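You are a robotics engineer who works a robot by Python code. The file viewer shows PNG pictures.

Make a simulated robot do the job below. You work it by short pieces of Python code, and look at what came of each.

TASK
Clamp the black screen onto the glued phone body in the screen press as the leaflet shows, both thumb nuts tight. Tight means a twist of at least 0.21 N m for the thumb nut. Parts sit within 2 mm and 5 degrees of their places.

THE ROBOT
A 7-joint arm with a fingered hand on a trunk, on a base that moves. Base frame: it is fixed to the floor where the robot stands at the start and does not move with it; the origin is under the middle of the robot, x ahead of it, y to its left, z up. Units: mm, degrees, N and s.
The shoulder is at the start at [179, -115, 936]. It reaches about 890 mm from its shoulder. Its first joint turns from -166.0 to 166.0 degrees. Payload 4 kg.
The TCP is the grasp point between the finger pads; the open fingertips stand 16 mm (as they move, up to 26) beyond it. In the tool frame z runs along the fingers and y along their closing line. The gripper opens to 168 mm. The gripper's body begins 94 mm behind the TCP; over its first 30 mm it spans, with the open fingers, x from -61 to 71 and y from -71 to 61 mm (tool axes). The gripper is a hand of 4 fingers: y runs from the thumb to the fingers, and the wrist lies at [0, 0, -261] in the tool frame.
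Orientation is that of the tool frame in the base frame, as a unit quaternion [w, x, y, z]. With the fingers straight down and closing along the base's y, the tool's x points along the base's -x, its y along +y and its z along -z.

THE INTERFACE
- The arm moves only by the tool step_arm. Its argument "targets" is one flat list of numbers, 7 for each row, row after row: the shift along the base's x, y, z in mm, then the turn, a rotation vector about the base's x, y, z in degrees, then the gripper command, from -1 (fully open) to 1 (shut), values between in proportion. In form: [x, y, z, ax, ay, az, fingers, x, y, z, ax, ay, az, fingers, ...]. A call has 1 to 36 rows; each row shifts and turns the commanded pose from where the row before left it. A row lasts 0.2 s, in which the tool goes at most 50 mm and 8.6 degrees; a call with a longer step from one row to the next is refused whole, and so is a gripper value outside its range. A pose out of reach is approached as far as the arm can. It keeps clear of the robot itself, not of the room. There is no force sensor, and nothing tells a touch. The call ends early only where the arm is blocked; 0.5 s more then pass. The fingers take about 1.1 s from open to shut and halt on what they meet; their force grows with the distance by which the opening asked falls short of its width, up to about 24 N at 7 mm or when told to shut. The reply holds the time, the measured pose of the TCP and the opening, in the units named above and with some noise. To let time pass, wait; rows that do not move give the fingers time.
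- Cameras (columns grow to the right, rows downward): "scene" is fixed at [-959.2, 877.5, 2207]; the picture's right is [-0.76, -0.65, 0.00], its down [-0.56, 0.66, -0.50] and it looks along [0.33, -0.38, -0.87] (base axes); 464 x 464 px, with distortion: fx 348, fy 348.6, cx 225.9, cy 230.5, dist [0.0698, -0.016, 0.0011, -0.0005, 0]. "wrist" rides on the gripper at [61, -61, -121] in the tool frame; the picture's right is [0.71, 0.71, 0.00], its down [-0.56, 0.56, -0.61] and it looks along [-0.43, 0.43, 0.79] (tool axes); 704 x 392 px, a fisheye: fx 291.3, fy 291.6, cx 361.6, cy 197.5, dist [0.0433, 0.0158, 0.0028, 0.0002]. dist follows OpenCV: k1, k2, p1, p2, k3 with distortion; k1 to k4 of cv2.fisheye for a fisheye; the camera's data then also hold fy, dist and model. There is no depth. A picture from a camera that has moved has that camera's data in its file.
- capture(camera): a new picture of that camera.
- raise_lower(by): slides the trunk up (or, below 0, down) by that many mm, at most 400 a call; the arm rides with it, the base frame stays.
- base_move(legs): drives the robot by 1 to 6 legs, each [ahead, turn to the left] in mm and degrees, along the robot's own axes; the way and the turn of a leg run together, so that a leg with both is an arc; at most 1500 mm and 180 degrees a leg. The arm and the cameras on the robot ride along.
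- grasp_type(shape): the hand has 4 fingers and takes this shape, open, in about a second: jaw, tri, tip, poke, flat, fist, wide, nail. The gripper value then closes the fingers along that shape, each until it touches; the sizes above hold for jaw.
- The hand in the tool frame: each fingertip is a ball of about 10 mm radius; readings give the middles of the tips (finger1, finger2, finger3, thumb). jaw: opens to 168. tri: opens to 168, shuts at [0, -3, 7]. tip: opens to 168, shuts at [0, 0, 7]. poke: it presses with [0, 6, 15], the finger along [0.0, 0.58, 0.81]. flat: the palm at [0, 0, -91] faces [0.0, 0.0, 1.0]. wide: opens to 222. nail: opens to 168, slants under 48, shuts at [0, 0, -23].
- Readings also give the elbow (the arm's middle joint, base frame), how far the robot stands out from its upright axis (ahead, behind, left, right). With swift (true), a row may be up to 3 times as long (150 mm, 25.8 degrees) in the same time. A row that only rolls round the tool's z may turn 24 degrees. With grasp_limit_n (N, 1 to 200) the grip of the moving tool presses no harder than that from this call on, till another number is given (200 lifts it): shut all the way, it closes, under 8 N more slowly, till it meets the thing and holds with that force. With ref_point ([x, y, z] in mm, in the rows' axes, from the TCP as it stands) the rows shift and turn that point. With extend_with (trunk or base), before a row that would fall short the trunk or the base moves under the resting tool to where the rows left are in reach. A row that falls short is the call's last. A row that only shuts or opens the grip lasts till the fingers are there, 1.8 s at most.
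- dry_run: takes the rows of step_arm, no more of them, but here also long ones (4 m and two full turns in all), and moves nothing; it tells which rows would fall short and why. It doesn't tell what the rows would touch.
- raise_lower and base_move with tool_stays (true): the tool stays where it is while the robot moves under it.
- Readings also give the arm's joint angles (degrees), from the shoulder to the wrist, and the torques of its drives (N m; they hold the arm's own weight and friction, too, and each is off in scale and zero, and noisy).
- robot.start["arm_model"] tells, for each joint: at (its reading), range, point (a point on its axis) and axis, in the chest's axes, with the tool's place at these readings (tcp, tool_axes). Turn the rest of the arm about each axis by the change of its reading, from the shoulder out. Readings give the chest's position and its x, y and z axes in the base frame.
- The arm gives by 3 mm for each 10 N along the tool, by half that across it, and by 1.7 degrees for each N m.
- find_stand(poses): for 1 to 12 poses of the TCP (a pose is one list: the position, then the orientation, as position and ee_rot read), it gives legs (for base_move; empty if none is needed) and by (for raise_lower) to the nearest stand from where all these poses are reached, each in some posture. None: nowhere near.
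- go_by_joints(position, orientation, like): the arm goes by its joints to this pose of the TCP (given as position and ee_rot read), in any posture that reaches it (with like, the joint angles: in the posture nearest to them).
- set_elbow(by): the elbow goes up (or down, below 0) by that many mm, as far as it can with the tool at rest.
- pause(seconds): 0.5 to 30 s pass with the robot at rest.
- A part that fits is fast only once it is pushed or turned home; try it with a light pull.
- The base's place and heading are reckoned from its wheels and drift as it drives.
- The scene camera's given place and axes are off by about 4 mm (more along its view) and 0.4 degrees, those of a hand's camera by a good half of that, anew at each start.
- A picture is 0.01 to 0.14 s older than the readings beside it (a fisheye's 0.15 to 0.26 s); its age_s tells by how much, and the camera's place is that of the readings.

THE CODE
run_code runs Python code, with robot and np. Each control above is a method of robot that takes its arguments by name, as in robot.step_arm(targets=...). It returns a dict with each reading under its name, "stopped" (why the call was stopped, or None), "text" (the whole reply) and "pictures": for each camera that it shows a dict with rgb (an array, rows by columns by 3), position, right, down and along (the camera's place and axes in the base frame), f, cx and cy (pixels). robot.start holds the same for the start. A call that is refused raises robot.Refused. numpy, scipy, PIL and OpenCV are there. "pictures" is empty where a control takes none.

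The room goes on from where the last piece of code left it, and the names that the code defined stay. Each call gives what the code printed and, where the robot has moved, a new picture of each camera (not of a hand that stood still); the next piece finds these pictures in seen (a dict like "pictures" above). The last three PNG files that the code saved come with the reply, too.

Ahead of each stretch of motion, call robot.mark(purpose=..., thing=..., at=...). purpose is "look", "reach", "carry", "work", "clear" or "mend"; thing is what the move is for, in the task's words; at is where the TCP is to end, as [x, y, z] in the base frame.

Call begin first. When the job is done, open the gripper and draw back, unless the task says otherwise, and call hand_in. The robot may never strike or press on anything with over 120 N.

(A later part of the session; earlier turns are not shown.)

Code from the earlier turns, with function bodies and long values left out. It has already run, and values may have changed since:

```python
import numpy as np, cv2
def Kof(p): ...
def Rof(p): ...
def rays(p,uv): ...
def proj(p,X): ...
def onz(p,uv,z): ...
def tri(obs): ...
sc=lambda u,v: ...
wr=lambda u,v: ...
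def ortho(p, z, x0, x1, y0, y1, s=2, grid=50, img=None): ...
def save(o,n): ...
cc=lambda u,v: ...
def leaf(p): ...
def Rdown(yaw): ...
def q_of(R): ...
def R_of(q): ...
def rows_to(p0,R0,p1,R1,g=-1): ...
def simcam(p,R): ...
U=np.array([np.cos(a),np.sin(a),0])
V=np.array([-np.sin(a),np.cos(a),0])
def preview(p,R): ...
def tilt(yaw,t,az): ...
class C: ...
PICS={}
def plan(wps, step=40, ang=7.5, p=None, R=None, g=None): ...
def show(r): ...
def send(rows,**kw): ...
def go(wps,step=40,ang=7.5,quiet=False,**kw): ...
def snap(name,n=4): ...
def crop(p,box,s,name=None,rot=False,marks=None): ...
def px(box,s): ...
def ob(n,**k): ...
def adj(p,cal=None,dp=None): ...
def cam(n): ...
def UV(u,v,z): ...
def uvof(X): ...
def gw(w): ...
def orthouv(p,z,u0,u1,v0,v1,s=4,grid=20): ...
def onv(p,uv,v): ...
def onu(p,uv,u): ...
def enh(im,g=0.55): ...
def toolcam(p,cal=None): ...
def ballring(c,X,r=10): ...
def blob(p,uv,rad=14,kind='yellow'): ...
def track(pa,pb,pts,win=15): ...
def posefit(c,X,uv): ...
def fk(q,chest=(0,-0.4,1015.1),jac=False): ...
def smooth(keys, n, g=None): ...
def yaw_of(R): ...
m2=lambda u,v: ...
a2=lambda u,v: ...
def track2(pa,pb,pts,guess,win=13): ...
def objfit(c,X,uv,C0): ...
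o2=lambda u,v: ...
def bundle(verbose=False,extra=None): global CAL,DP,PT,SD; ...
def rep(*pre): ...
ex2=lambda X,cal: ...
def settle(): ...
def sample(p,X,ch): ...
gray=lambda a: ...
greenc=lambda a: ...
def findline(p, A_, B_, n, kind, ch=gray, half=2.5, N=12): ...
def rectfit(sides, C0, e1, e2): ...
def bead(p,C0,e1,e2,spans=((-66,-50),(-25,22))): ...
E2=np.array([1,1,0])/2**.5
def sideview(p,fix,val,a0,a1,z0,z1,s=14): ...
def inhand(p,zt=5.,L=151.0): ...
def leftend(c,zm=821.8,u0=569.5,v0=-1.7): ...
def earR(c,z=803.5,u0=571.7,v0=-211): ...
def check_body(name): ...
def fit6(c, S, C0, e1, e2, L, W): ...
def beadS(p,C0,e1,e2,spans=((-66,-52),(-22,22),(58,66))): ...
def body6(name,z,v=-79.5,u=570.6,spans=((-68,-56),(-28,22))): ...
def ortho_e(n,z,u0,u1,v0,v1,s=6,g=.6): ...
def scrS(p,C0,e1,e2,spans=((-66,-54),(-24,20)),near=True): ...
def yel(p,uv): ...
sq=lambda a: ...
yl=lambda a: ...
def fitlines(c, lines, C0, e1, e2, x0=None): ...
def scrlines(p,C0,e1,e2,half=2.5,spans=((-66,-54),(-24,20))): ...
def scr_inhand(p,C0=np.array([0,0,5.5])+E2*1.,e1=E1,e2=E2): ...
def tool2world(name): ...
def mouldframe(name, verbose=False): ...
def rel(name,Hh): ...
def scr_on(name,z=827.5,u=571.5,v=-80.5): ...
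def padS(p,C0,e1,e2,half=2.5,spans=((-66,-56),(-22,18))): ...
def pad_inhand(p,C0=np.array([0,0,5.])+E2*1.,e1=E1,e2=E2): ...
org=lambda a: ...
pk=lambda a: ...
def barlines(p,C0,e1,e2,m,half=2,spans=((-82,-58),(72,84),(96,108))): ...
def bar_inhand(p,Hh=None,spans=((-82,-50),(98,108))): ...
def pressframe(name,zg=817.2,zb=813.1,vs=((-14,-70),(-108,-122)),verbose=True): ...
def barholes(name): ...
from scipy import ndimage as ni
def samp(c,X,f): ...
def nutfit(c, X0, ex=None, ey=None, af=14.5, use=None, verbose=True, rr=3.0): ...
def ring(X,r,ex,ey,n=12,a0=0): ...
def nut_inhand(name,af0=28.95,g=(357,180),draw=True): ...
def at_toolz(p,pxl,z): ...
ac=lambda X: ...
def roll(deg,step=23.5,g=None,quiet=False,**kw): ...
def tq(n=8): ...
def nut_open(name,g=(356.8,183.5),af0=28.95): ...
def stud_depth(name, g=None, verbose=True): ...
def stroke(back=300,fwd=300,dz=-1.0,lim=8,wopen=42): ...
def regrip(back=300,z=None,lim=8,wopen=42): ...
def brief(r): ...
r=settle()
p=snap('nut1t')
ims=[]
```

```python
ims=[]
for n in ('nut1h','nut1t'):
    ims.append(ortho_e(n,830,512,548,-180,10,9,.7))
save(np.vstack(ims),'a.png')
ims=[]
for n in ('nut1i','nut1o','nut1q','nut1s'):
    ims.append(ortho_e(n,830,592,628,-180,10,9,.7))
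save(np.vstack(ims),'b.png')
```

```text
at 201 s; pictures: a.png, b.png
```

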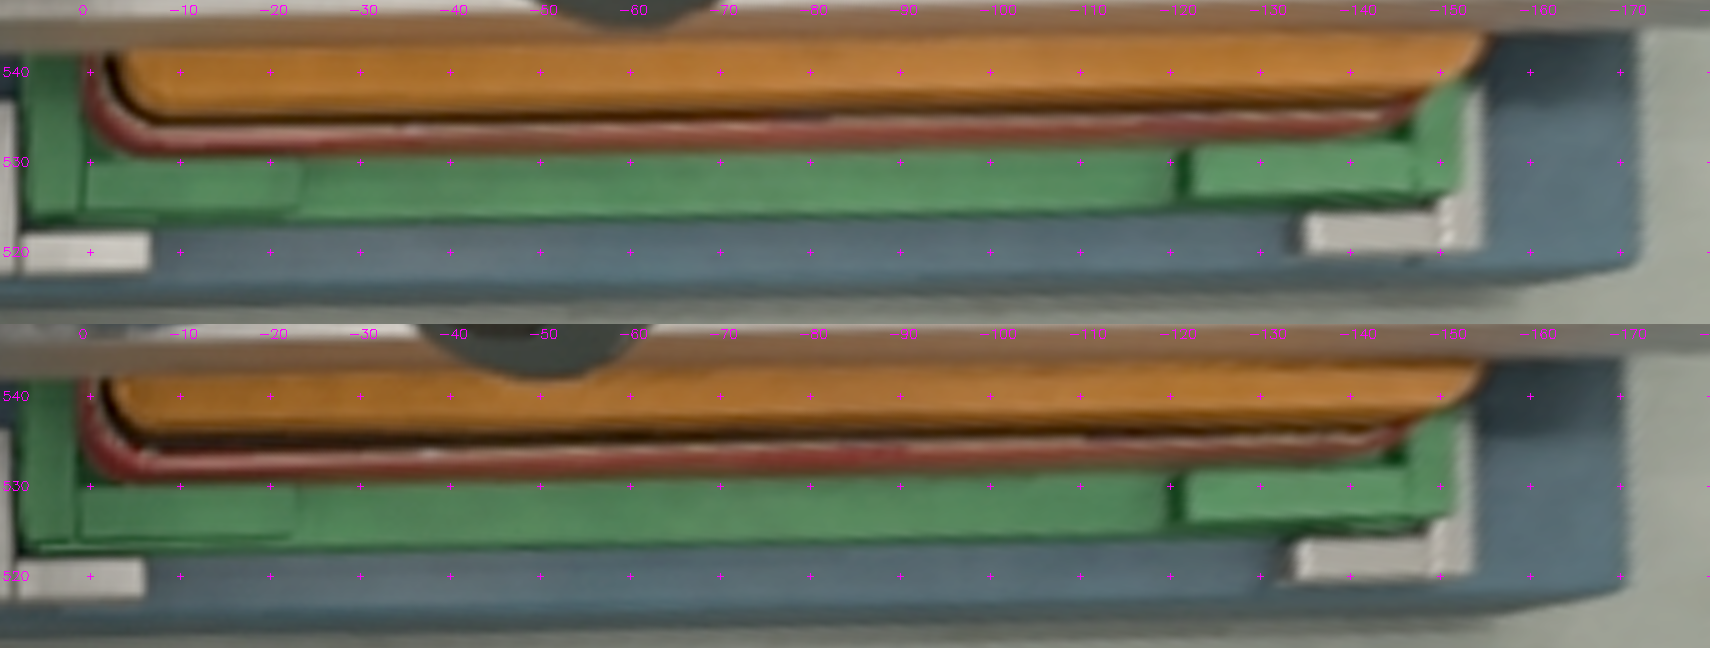

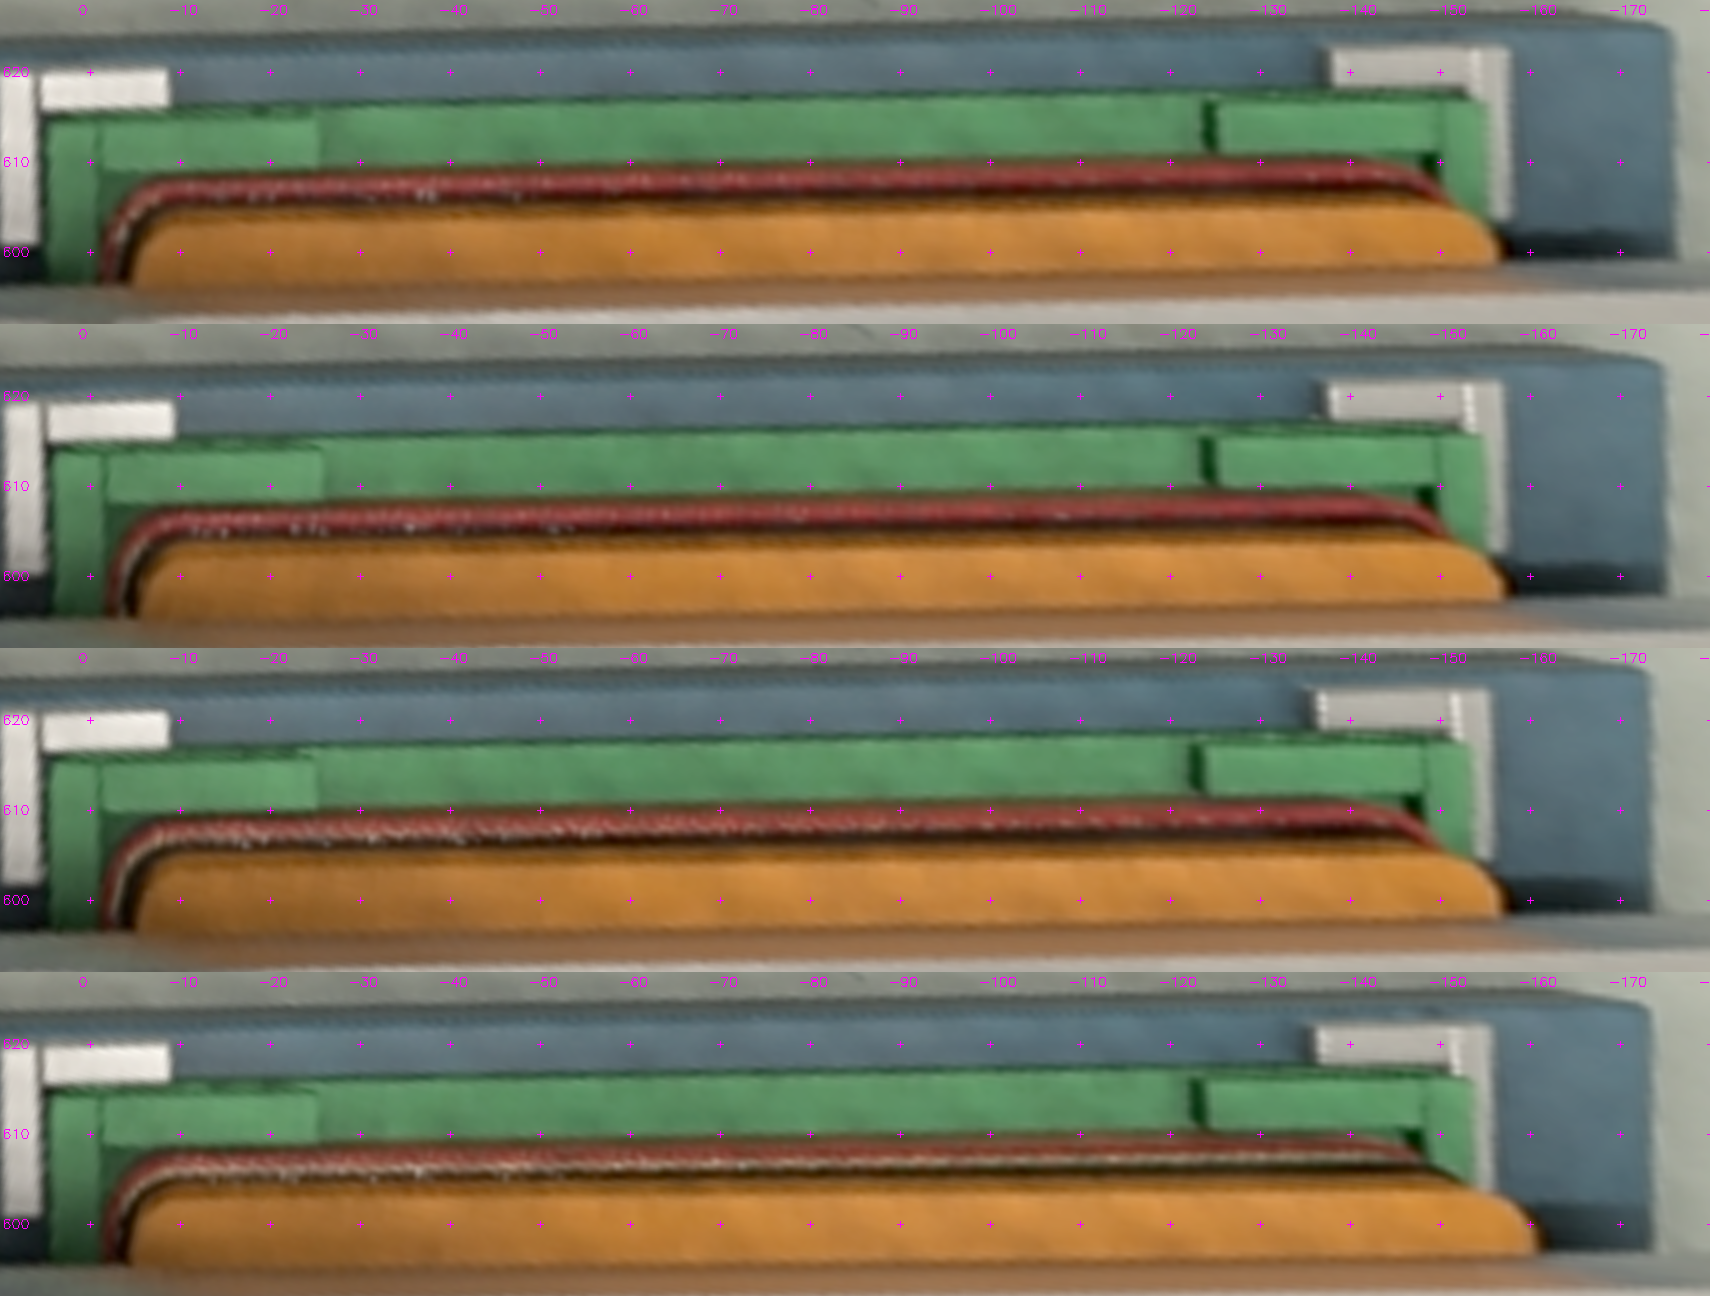

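```python
robot.mark(purpose='clear',thing='first thumb nut',at=[float(C.p[0]),float(C.p[1]),890.0])
r=go([(None,None,gw(50))],quiet=True)
r=go([(C.p+[0,0,32],None,None,16)])
r=settle(); p=snap('nut1u',6)
save(ortho_e('nut1u',830,512,548,-180,10,9,.7),'a.png')
q=dict(p); q['rgb']=enh(q['rgb'],0.75); crop(q,(70,40,420,200),4,'b.png')
```

```text
t 202.8 pos [540.1, 178.8, 892.2] cmd [540.1  178.69 889.5 ] dRot [ 0.06 -0.25 -0.02] w 51.0 stopped None
  tips [[34.0, -0.2, 7.3], [0.0, 34.2, 5.4], [-34.7, 0.2, 7.1], [-0.4, -35.3, 5.7]] 
  q [-18.6, -2.7, 9.9, 110.8, 0.0, 59.0, -40.8] tau [0.14, 0.58, -11.25, -8.45, -0.05, -0.04, -0.01] chest [0.7, 1.1, 1015.8]
at 203 s; pictures: scene, wrist, a.png, b.png
```

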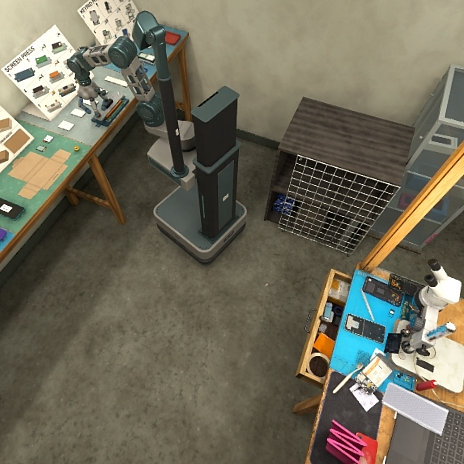

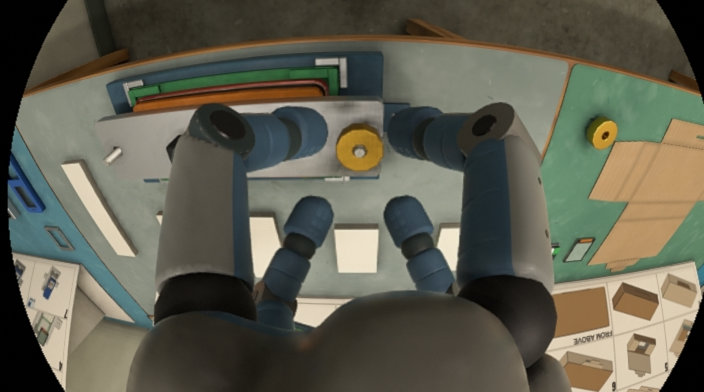

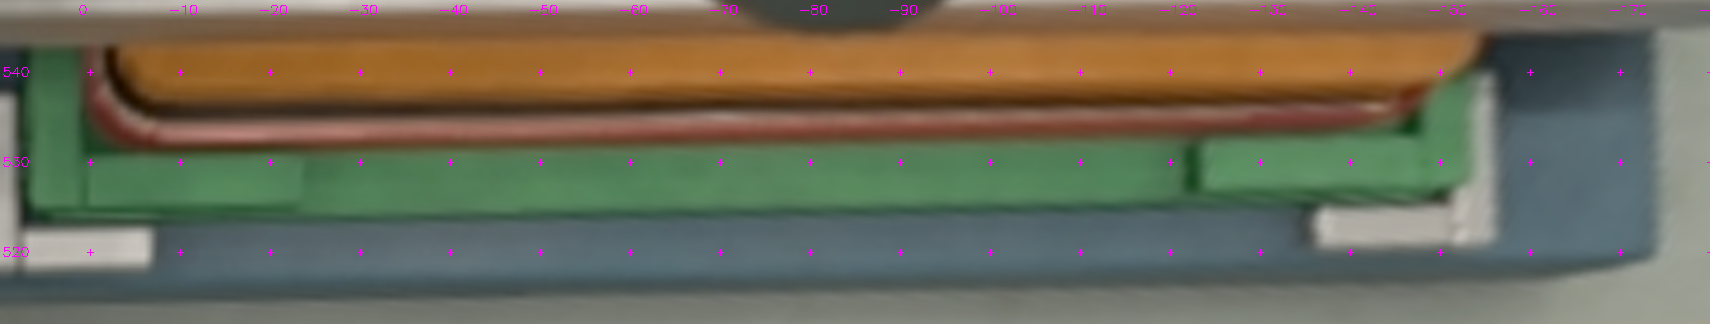

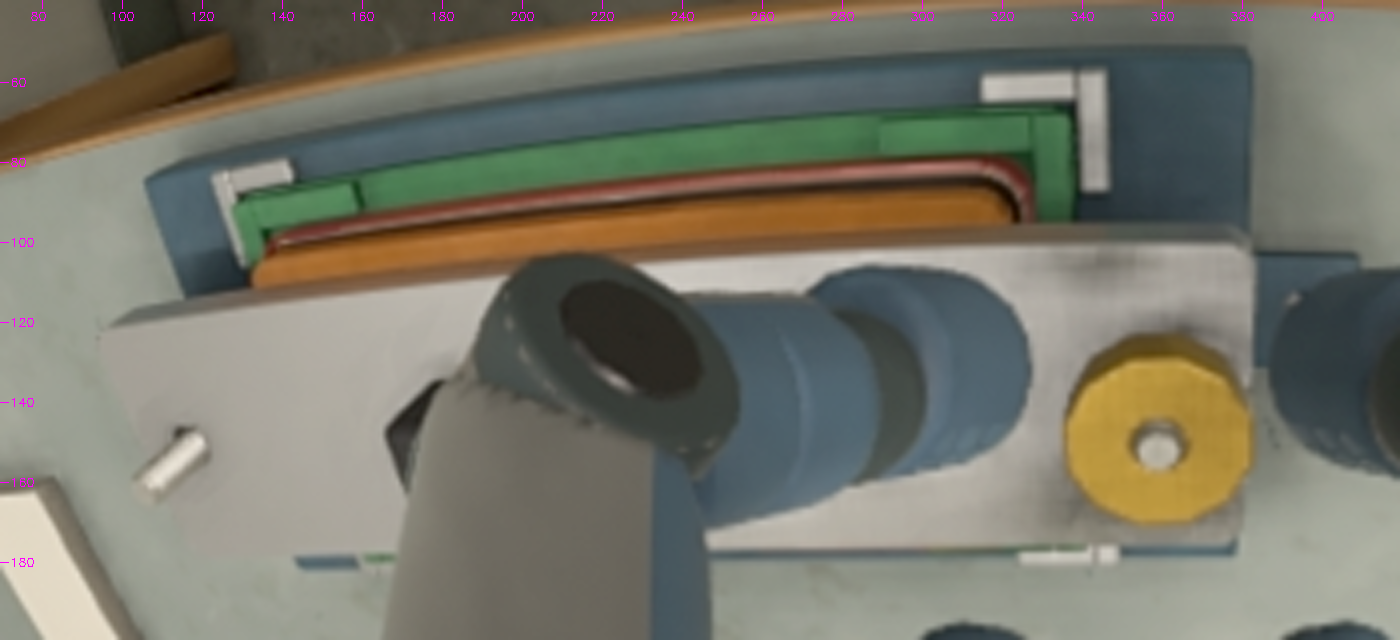

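```python
import matplotlib
def profile(name,side,v0,v1,z=831.7):
    c=cam(name); ul=lambda v:569.3-0.0135*(v-5)
    # base edge as the reference
    vs=np.linspace(v0,v1,15)
    B=uvof(findline(c,UV(ul(v0)+side*50,v0,813.1),UV(ul(v1)+side*50,v1,813.1),U*side,'down' if name in FAR else 'up',lambda a:a[...,2]-a[...,0],3.5,12))
    ds=np.arange(24,52,.05); P=np.mean([np.stack([samp(c,np.array([UV(ul(v)+side*d,v,z) for d in ds]),lambda a,k=k:a[...,k]) for k in range(3)],1) for v in vs],0)
    return ds,P
FAR=[]
def edges(name,side,v0,v1):
    c=cam(name); ul=lambda v:569.3-0.0135*(v-5); cp=uvof(c['position']); vs=np.linspace(v0,v1,21); z=830.
    ds=np.arange(24,60,.05); im=c['rgb'].astype(float); P=0
    for v in vs:
        q=proj(c,np.array([UV(ul(v)+side*d,v,z) for d in ds]))
        P=P+np.stack([ni.map_coordinates(im[...,k],[q[:,1],q[:,0]],order=3,mode='nearest') for k in range(3)],1)/len(vs)
    return ds,P,side*(cp[0]-ul((v0+v1)/2)),cp[2]
img=np.full((4*330,1500,3),255,np.uint8)
for j,(n,s) in enumerate((('nut1h',-1),('nut1u',-1),('nut1i',1),('nut1o',1))):
    ds,P,dc,zc=edges(n,s,-12,-40); print(n,round(dc,1),round(zc,1))
    for k,col in enumerate(((255,0,0),(0,160,0),(0,0,255))):
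        pts=np.c_[(ds-24)*41,j*330+310-P[:,k]*1.4]; cv2.polylines(img,[pts.round().astype(np.int32)],False,col,1,cv2.LINE_AA)
    for d in range(24,60):
        cv2.line(img,((d-24)*41,j*330+10),((d-24)*41,j*330+315),(225,225,225),1); cv2.putText(img,str(d),((d-24)*41-8,j*330+327),0,.4,(0,0,0),1)
    cv2.putText(img,n,(5,j*330+25),0,.7,(0,0,0),1)
save(img,'a.png')
```

```text
Traceback (most recent call last):
  File "code135", line 1, in <module>
    import matplotlib
ModuleNotFoundError: No module named 'matplotlib'
at 203 s; pictures: none, as the robot has not moved
```

```python
def edges(name,side,v0,v1):
    c=cam(name); ul=lambda v:569.3-0.0135*(v-5); cp=uvof(c['position']); vs=np.linspace(v0,v1,21); z=830.
    ds=np.arange(24,60,.05); im=c['rgb'].astype(float); P=0
    for v in vs:
        q=proj(c,np.array([UV(ul(v)+side*d,v,z) for d in ds]))
        P=P+np.stack([ni.map_coordinates(im[...,k],[q[:,1],q[:,0]],order=3,mode='nearest') for k in range(3)],1)/len(vs)
    return ds,P,side*(cp[0]-ul((v0+v1)/2)),cp[2]
def plotedges(lst,name='a.png'):
    img=np.full((len(lst)*330,1500,3),255,np.uint8)
    for j,(n,s,v0,v1) in enumerate(lst):
        ds,P,dc,zc=edges(n,s,v0,v1); print(n,round(dc,1),round(zc,1))
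        for d in range(24,60):
            cv2.line(img,((d-24)*41,j*330+10),((d-24)*41,j*330+315),(215,215,215),1); cv2.putText(img,str(d),((d-24)*41-8,j*330+327),0,.4,(0,0,0),1)
        for k,col in enumerate(((255,0,0),(0,160,0),(0,0,255))):
            pts=np.c_[(ds-24)*41,j*330+310-P[:,k]*1.4]; cv2.polylines(img,[pts.round().astype(np.int32)],False,col,1,cv2.LINE_AA)
        cv2.putText(img,n,(5,j*330+25),0,.7,(0,0,0),1)
    save(img,name)
plotedges([('nut1h',-1,-26,-46),('nut1u',-1,-26,-46),('nut1i',1,-28,-48),('nut1o',1,-28,-48)])
```

```text
nut1h 86.8 994.2
nut1u 87.1 1012.4
nut1i 81.1 995.7
nut1o 80.1 981.5
at 203 s; pictures: a.png
```

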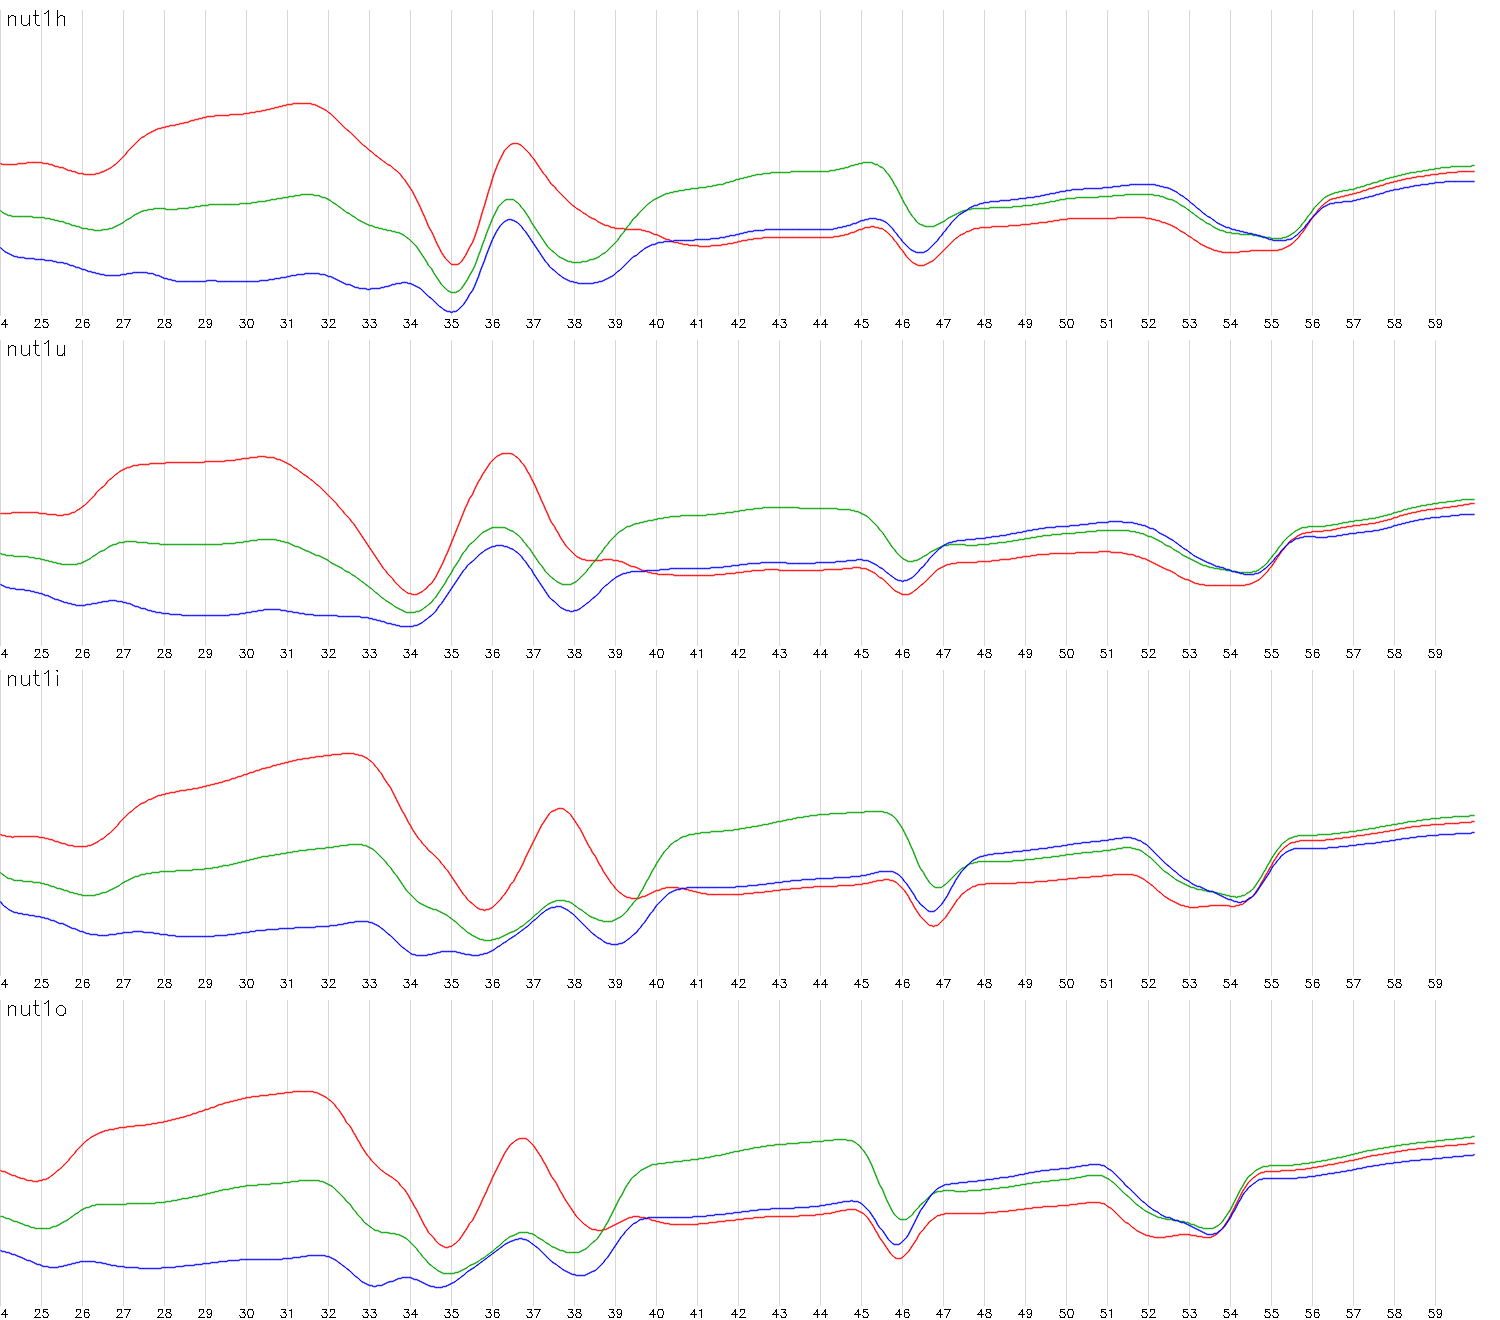

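```python
def edgeset(n,s,v0,v1):
    ds,P,dc,zc=edges(n,s,v0,v1); bp=lambda d,z:dc-(dc-d)*(zc-z)/(zc-830)
    def step(f,a,b,sign):
        g=sign*ni.gaussian_filter1d(f,4,order=1); m=(ds>a)&(ds<b); return ds[m][g[m].argmax()]
    def half(f,a,b):   # place where f has fallen half way from its peak (in a..b) to the next valley
        m=(ds>a)&(ds<b); i=np.nonzero(m)[0][f[m].argmax()]; j=i+f[i:i+110].argmin(); lv=(f[i]+f[j])/2
        k=i+np.argmax(f[i:j+1]<lv); return ds[k],ds[j]
    base=step(P[:,2],50.3,54,-1); 
    pad,val=half(P[:,0],28,33.5)
    red=P[:,0]-P[:,1]; m=(ds>val+1)&(ds<42); body=step(red,val+2,42,-1)
    b=bp(base,813.1)
    return np.array([b-bp(pad,830.),b-bp(val,826.5),b-bp(body,819.)])
print('distance from base edge: pad, dark strip (screen), body foot')
for n,s in (('nut1h',-1),('nut1t',-1),('nut1u',-1),('nut1i',1),('nut1o',1),('nut1q',1),('nut1r',1),('nut1s',1)):
    print(n,[edgeset(n,s,a,b).round(2).tolist() for a,b in ((-26,-46),(-68,-90),(-100,-118))])
```

```text
distance from base edge: pad, dark strip (screen), body foot
nut1h [[15.8, 15.75, 13.68], [17.04, 16.41, 14.26], [16.23, 15.65, 13.69]]
nut1t [[16.08, 15.75, 13.32], [16.97, 16.36, 14.07], [16.44, 15.99, 13.83]]
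nut1u [[16.92, 16.49, 14.26], [17.45, 16.88, 14.68], [16.78, 16.26, 14.23]]
nut1i [[15.21, 14.52, 13.16], [15.65, 14.75, 13.4], [15.81, 14.94, 13.53]]
nut1o [[14.96, 14.45, 12.67], [15.59, 14.72, 12.97], [15.8, 14.92, 13.79]]
nut1q [[14.95, 14.7, 12.53], [15.79, 14.82, 12.89], [16.16, 15.13, 13.88]]
nut1r [[14.84, 14.32, 12.45], [15.38, 14.59, 12.75], [15.74, 14.84, 13.68]]
nut1s [[15.0, 14.55, 12.46], [15.49, 14.93, 12.71], [15.73, 15.07, 12.67]]
at 203 s; pictures: none, as the robot has not moved
```

```python
obs=[]
for n,g in (('nut1h',(617.8,144.2)),('nut1m',(132.6,212.5)),('nut1u',(605,135))):
    h=blob(PICS[n],g,7,'dark'); obs.append((cam(n),h)); print(n,np.round(h,1),onz(cam(n),np.array([h]),813.3) )
X,e=tri(obs); print(uvof(X),e)
a=ortho_e('nut1u',801,500,630,190,320,6,.8); b=ortho_e('nut1u',813.3,500,630,190,320,6,.8)
save(np.hstack([a,b]),'a.png')
N2,af,ang=nutfit(cam('nut1u'),np.r_[X[:2],813.3])
```

```text
nut1h [618.  144.1] [[472.3  392.54 813.3 ]]
nut1m [132.7 212.6] [[470.92 388.84 813.3 ]]
nut1u [604.9 135.1] [[472.08 393.09 813.3 ]]
[562.43 239.46 815.7 ] [array([-0.4, -0.5]), array([-1.5,  0.8]), array([-1.1, -0.6])]
centre [472.  392.8 813.3] uv [563.7  243.55 813.3 ] across flats 28.63 flat normal -12.1 rms 0.29 n 120
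at 203 s; pictures: a.png
```

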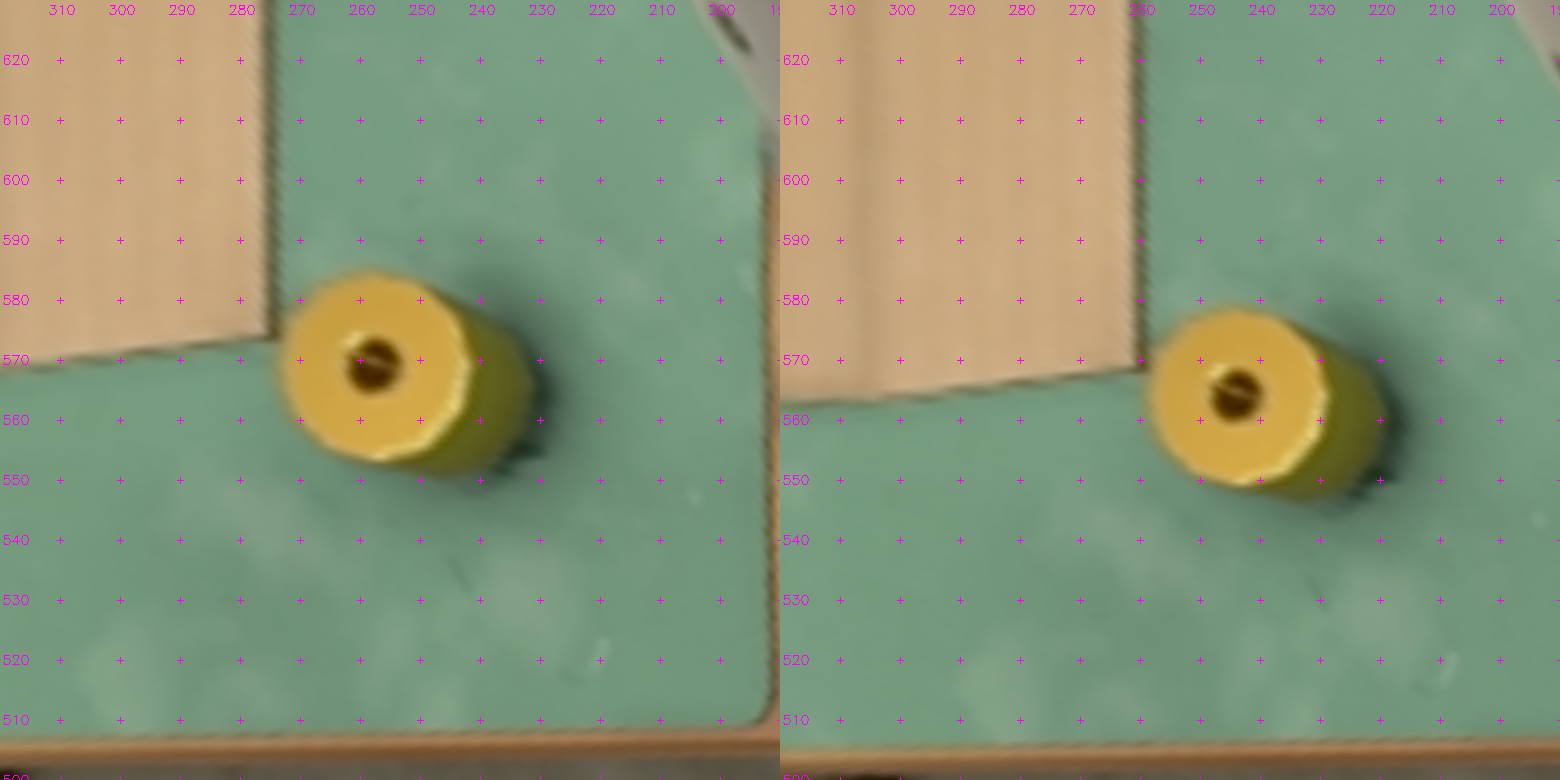

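```python
p0=C.p.copy(); y0=float(yaw_of(C.R)); print(y0)
hov=UV(563.5,242.0,842)
robot.mark(purpose='reach',thing='second thumb nut',at=[float(hov[0]),float(hov[1]),816.5])
keys=[(0,p0,y0),(0.2,UV(568,55,893),-27.7),(0.55,UV(565.5,175,888),-26.5),(0.8,UV(563.8,232,866),-25.9),(1,hov,-25.7)]
wps=smooth(keys,9,g=([0,1],[gw(50),gw(46)]))
print([ (np.round(uvof(w[0]),0).tolist(),round(float(yaw_of(w[1])),1)) for w in wps])
r=go(wps)
r=settle(); show(r)
p=snap('nut2a')
h=blob(p,(358,158),14,'dark'); print(h)
X0=onz(cam('nut2a'),np.array([h]),813.3)[0]
X,af,ang=nutfit(cam('nut2a'),X0,rr=1.8)
R,t=tool2world('nut2a'); G=R@(0.4*E2)+t; print('grip centre',uvof(G),'cmd',uvof(C.p))
q=dict(p); q['rgb']=enh(p['rgb'],0.7); crop(q,(290,90,430,230),6,'a.png')
```

```text
-27.999999999999986
[([568.0, 36.0, 892.0], -27.9), ([568.0, 61.0, 893.0], -27.7), ([567.0, 97.0, 892.0], -27.3), ([566.0, 140.0, 890.0], -26.9), ([565.0, 177.0, 888.0], -26.5), ([565.0, 207.0, 880.0], -26.2), ([564.0, 230.0, 868.0], -25.9), ([564.0, 238.0, 856.0], -25.8), ([564.0, 242.0, 842.0], -25.7)]
t 205.5 pos [471.4, 390.6, 842.4] cmd [472.25 391.25 842.  ] dRot [-0.03 -0.11  0.05] w 44.8 stopped None
  tips [[33.3, 0.1, 7.0], [1.0, 33.3, 6.8], [-32.9, 0.1, 6.6], [-0.1, -33.2, 7.0]] 
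  q [-37.2, -8.8, 25.8, 98.7, 0.1, 55.5, -18.5] tau [0.05, 0.23, -14.74, -7.58, -0.12, -0.13, 0.02] chest [0.8, 1.2, 1015.8]
t 206.0 pos [471.3, 390.5, 842.3] cmd [472.25 391.25 842.  ] dRot [ 0.09 -0.14  0.05] w 44.8 stopped None
  tips [[33.3, 0.1, 7.0], [1.0, 33.3, 6.8], [-32.9, 0.1, 6.6], [-0.1, -33.2, 7.0]] 
  q [-37.2, -8.8, 25.7, 98.8, 0.0, 55.4, -18.4] tau [0.09, 0.5, -15.2, -7.75, -0.06, -0.05, -0.01] chest [0.8, 1.2, 1015.8]
(np.float64(358.1313970252985), np.float64(157.05398577959608))
centre [471.78 392.26 813.3 ] uv [563.34 243.09 813.3 ] across flats 28.64 flat normal -13.2 rms 0.34 n 120
grip centre [562.95 242.46 841.75] cmd [563.5 242.  842. ]
at 206 s; pictures: scene, wrist, a.png
```

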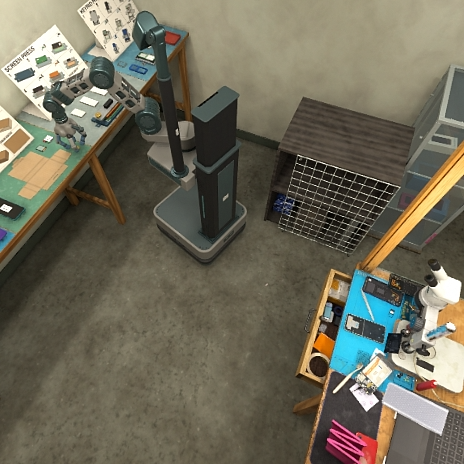

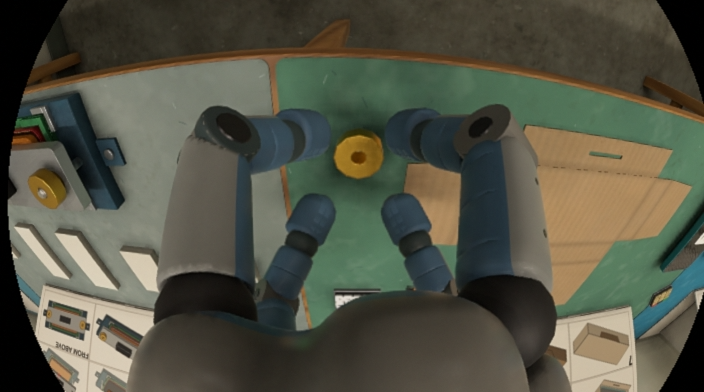

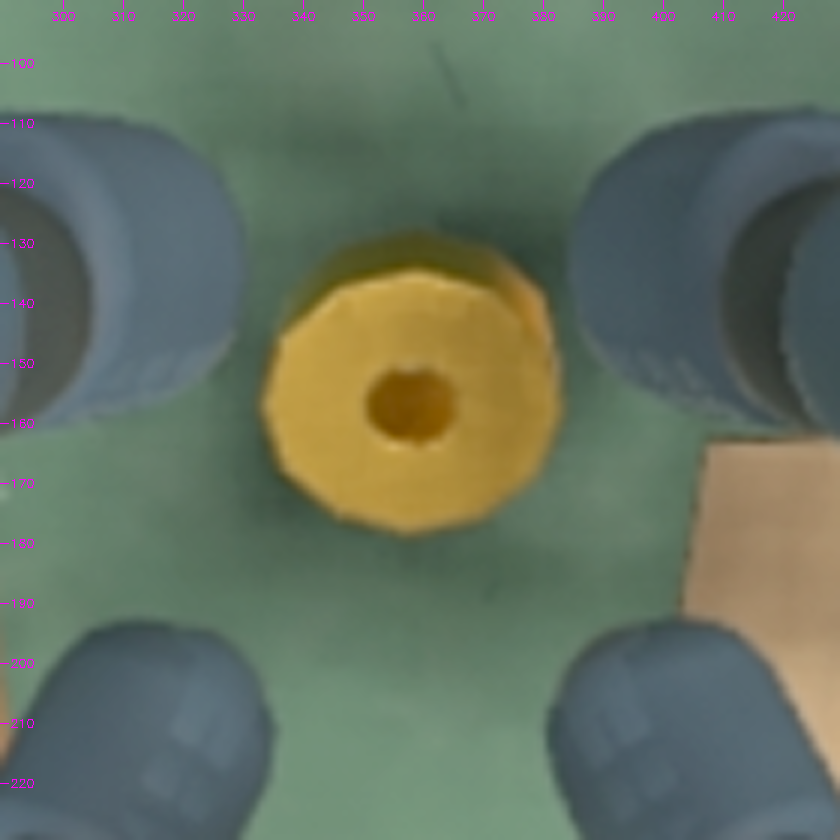

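```python
tgt=C.p.copy(); tgt[:2]+=(X-G)[:2]; tgt[2]=816.0
r=go([(tgt+[0,0,5],Rdown(-26.5),gw(42),11),(tgt,None,None,2.5)])
r=go([(None,None,gw(20))],grasp_limit_n=9)
p=snap('nut2b')
SR=UV(571.83,-178.0,857.3)
robot.mark(purpose='carry',thing='second thumb nut',at=[float(SR[0]),float(SR[1]),861.0])
r=go([(C.p+[0,0,4],None,None,2),(C.p+[0,0,14],None,None,5)])
r=settle()
p=snap('nut2c'); print(blob(PICS['nut2b'],(357,180),12,'dark'),blob(p,(357,180),12,'dark'))
q=dict(p); q['rgb']=enh(p['rgb'],0.7); crop(q,(300,110,420,230),8,'a.png')
```

```text
t 207.1 pos [472.5, 391.6, 817.6] cmd [472.44 391.97 816.  ] dRot [0.   0.   0.15] w 40.8 stopped None
  tips [[29.7, 0.0, 7.0], [-0.4, 30.1, 6.5], [-29.7, -0.2, 7.9], [-0.1, -31.0, 6.7]] 
  q [-37.3, -8.8, 28.7, 99.7, 0.1, 51.7, -17.5] tau [0.07, 0.11, -14.13, -6.95, 0.02, -0.21, -0.07] chest [0.7, 1.1, 1015.8]
t 207.9 pos [471.7, 391.9, 817.2] cmd [472.44 391.97 816.  ] dRot [0.   0.   0.15] w 29.7 stopped None
  tips [[21.3, -0.4, 5.1], [0.0, 19.9, 5.1], [-20.4, 0.1, 6.4], [0.3, -20.9, 4.9]] 
  q [-37.3, -8.8, 28.8, 99.8, 0.1, 51.5, -17.5] tau [0.03, 0.65, -15.68, -7.41, -0.11, -0.12, -0.01] chest [0.8, 1.2, 1015.8]
t 209.2 pos [471.8, 390.1, 832.1] cmd [472.44 391.97 830.  ] dRot [-0.03 -0.11  0.15] w 29.6 stopped None
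  tips [[21.3, -0.4, 5.1], [0.0, 19.9, 5.1], [-20.4, 0.1, 6.4], [-0.8, -22.0, 5.1]] 
  q [-37.2, -8.9, 27.0, 99.3, 0.1, 53.7, -17.5] tau [-0.01, 0.52, -14.82, -7.89, 0.07, 0.02, -0.06] chest [0.9, 1.2, 1015.8]
(np.float64(356.61782820097244), np.float64(181.04204862236628)) (np.float64(356.9183201361501), np.float64(180.32242909698655))
at 210 s; pictures: scene, wrist, a.png
```

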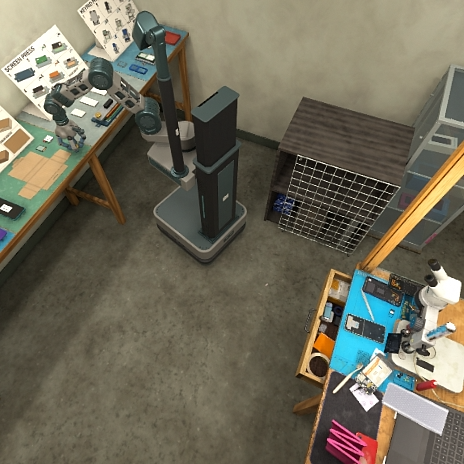

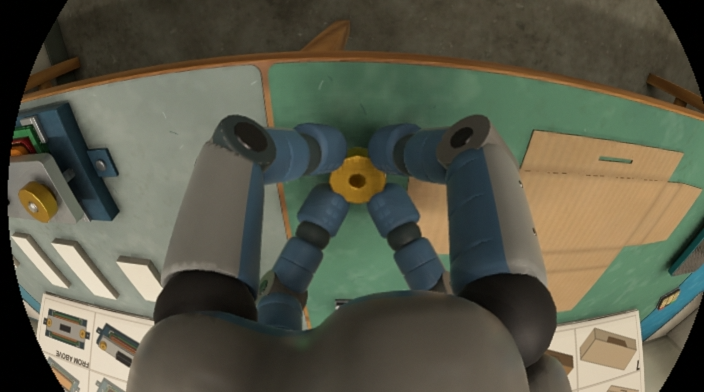

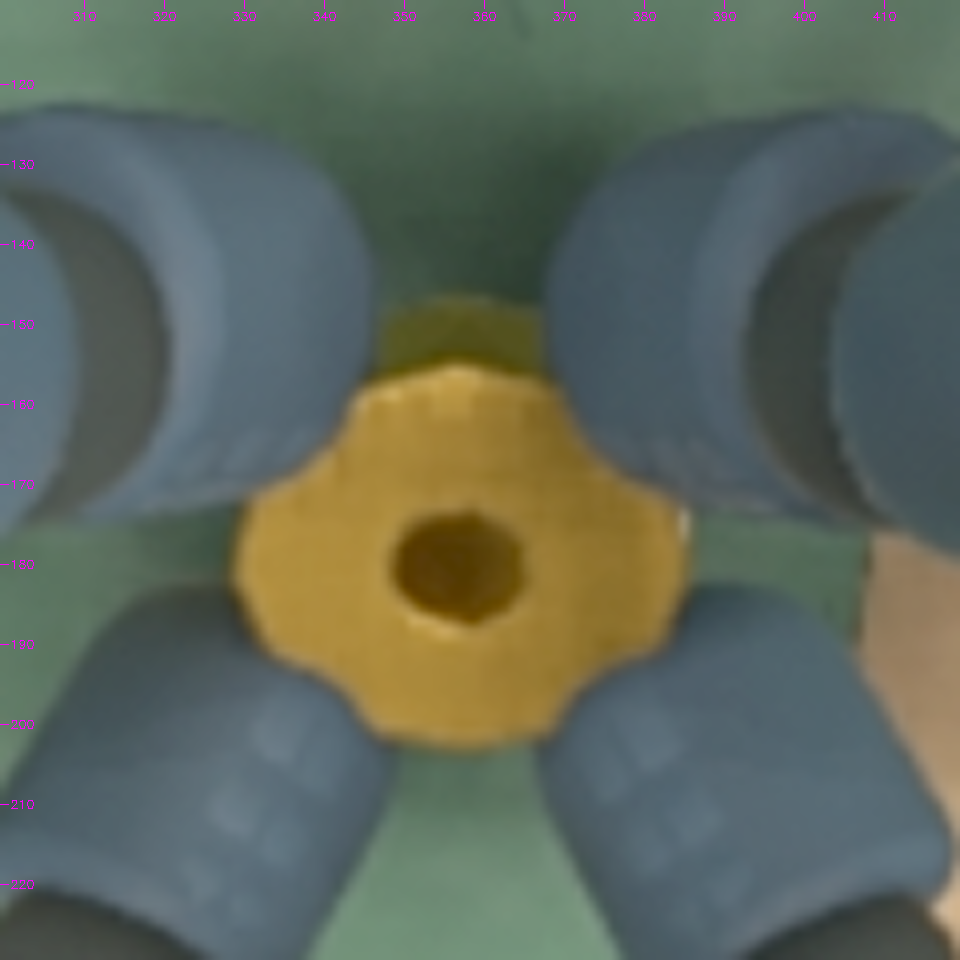

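```python
p0=C.p.copy(); hov=UV(572.2,-178.0,904)
keys=[(0,p0,-26.5),(0.18,UV(564,222,868),-14),(0.4,UV(566,120,903),6),(0.62,UV(569,-30,912),28),(0.84,UV(571.5,-150,910),49),(1,hov,61.7)]
wps=smooth(keys,15)
print([ (np.round(uvof(w[0]),0).tolist(),round(float(yaw_of(w[1])),1)) for w in wps])
r=go(wps)
r=settle(); show(r)
p=snap('nut2d',6); print(blob(p,(357,180),12,'dark'))
crop(p,(335,115,380,195),12,'a.png')
```

```text
[([564.0, 239.0, 845.0], -22.3), ([564.0, 230.0, 859.0], -17.6), ([564.0, 218.0, 872.0], -12.4), ([565.0, 193.0, 884.0], -6.6), ([565.0, 158.0, 896.0], -0.4), ([566.0, 120.0, 903.0], 6.0), ([567.0, 78.0, 907.0], 12.5), ([568.0, 29.0, 910.0], 19.3), ([569.0, -17.0, 912.0], 26.0), ([570.0, -59.0, 912.0], 32.6), ([570.0, -102.0, 911.0], 39.1), ([571.0, -136.0, 911.0], 45.4), ([572.0, -157.0, 909.0], 51.3), ([572.0, -171.0, 907.0], 56.7), ([572.0, -178.0, 904.0], 61.7)]
t 213.1 pos [600.5, -9.3, 905.2] cmd [599.18  -9.2  904.  ] dRot [0.1  0.06 0.46] w 28.8 stopped None
  tips [[21.0, 0.0, 6.4], [0.0, 19.9, 5.1], [-20.4, 0.1, 6.4], [-0.8, -22.0, 5.1]] 
  q [11.5, -15.1, 15.4, 100.5, 0.0, 64.0, -148.5] tau [-0.24, 0.33, -13.49, -8.2, 0.22, -0.22, 0.04] chest [0.8, 1.3, 1016.2]
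t 213.6 pos [600.6, -9.5, 905.2] cmd [599.18  -9.2  904.  ] dRot [0.   0.   0.15] w 28.8 stopped None
  tips [[21.0, 0.0, 6.4], [0.0, 19.9, 5.1], [-20.4, 0.1, 6.4], [-0.8, -22.0, 5.1]] 
  q [11.5, -15.1, 15.4, 100.6, 0.1, 64.0, -148.4] tau [-0.11, 0.56, -13.51, -8.56, 0.07, -0.12, 0.02] chest [0.9, 1.0, 1016.2]
(np.float64(357.1400733075696), np.float64(180.51619737975236))
at 214 s; pictures: scene, wrist, a.png
```

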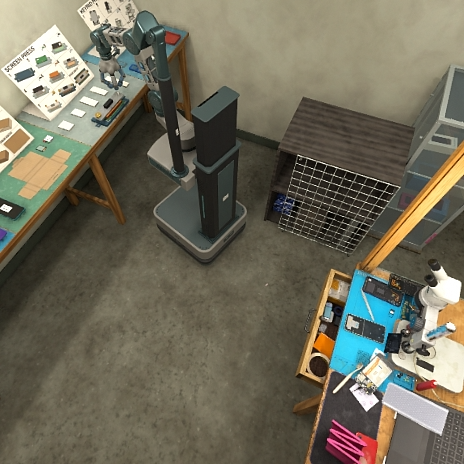

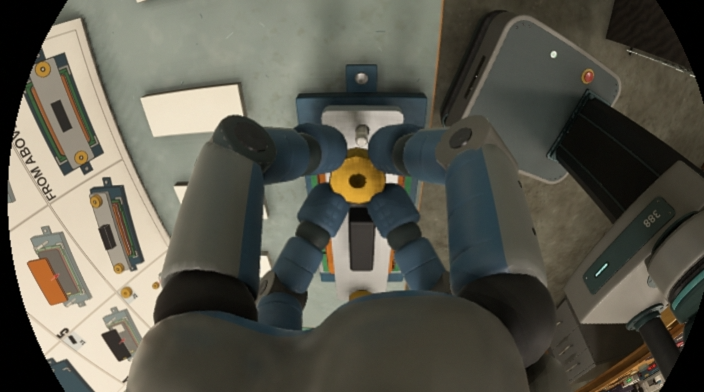

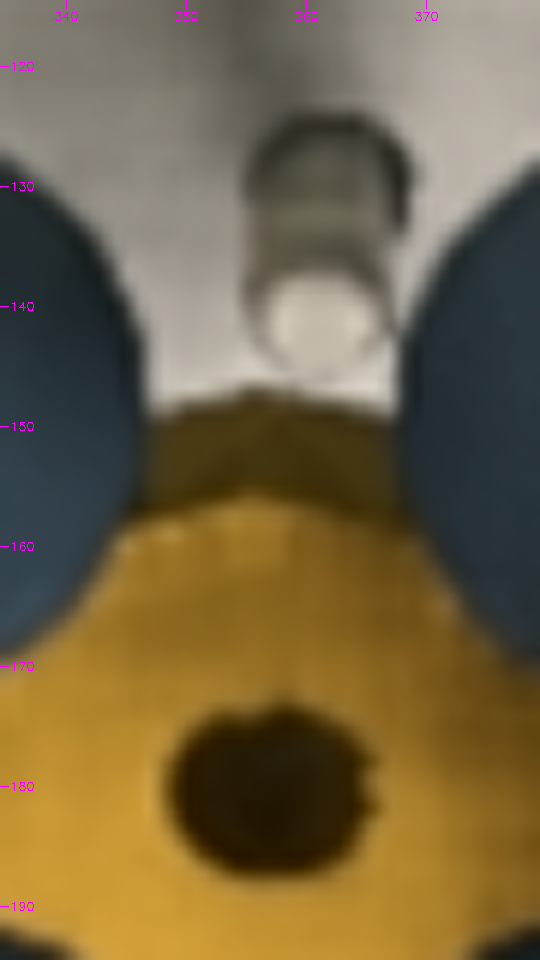

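```python
p=PICS['nut2d']; R,t=tool2world('nut2d'); print(uvof(t))
zt=905.1-857.3
T=at_toolz(p,(361.05,141.6),zt); N=at_toolz(p,(357.1,180.5),3.5); print('tip',ac(T),'nut',ac(N))
d=R@(T-N); print('shift',d@U,d@V); d[2]=0
tgt=C.p+d; tgt[2]=882.5
r=go([(tgt,None,None,8)])
r=settle(); show(r)
p=snap('nut2e',6); print(blob(p,(357,180),12,'dark'))
crop(p,(335,120,380,160),22,'a.png')
```

```text
[ 572.37 -178.39  904.75]
tip (-0.26, 2.63, 47.8) nut (-0.18, 0.67, 3.5)
shift -1.9358183105633426 -0.020515180460309576
t 214.6 pos [598.5, -11.3, 883.2] cmd [597.32  -9.77 882.5 ] dRot [0.1  0.06 0.15] w 28.8 stopped None
  tips [[21.0, 0.0, 6.4], [0.5, 21.2, 4.5], [-20.4, 0.1, 6.4], [-0.3, -21.5, 5.0]] 
  q [11.9, -15.4, 16.7, 103.3, 0.0, 60.0, -148.4] tau [0.03, 0.28, -12.93, -8.37, 0.06, -0.23, -0.08] chest [0.8, 1.1, 1016.2]
t 215.1 pos [598.9, -11.5, 882.9] cmd [597.32  -9.77 882.5 ] dRot [0.   0.   0.15] w 28.6 stopped None
  tips [[20.6, 0.4, 5.2], [-0.2, 20.0, 6.1], [-20.4, 0.1, 6.4], [-0.3, -21.5, 5.0]] 
  q [11.9, -15.4, 16.8, 103.3, 0.0, 59.9, -148.4] tau [-0.05, 0.44, -13.67, -8.34, 0.03, -0.13, 0.0] chest [0.9, 1.0, 1016.2]
(np.float64(357.2454148520947), np.float64(180.4266799970628))
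at 215 s; pictures: scene, wrist, a.png
```

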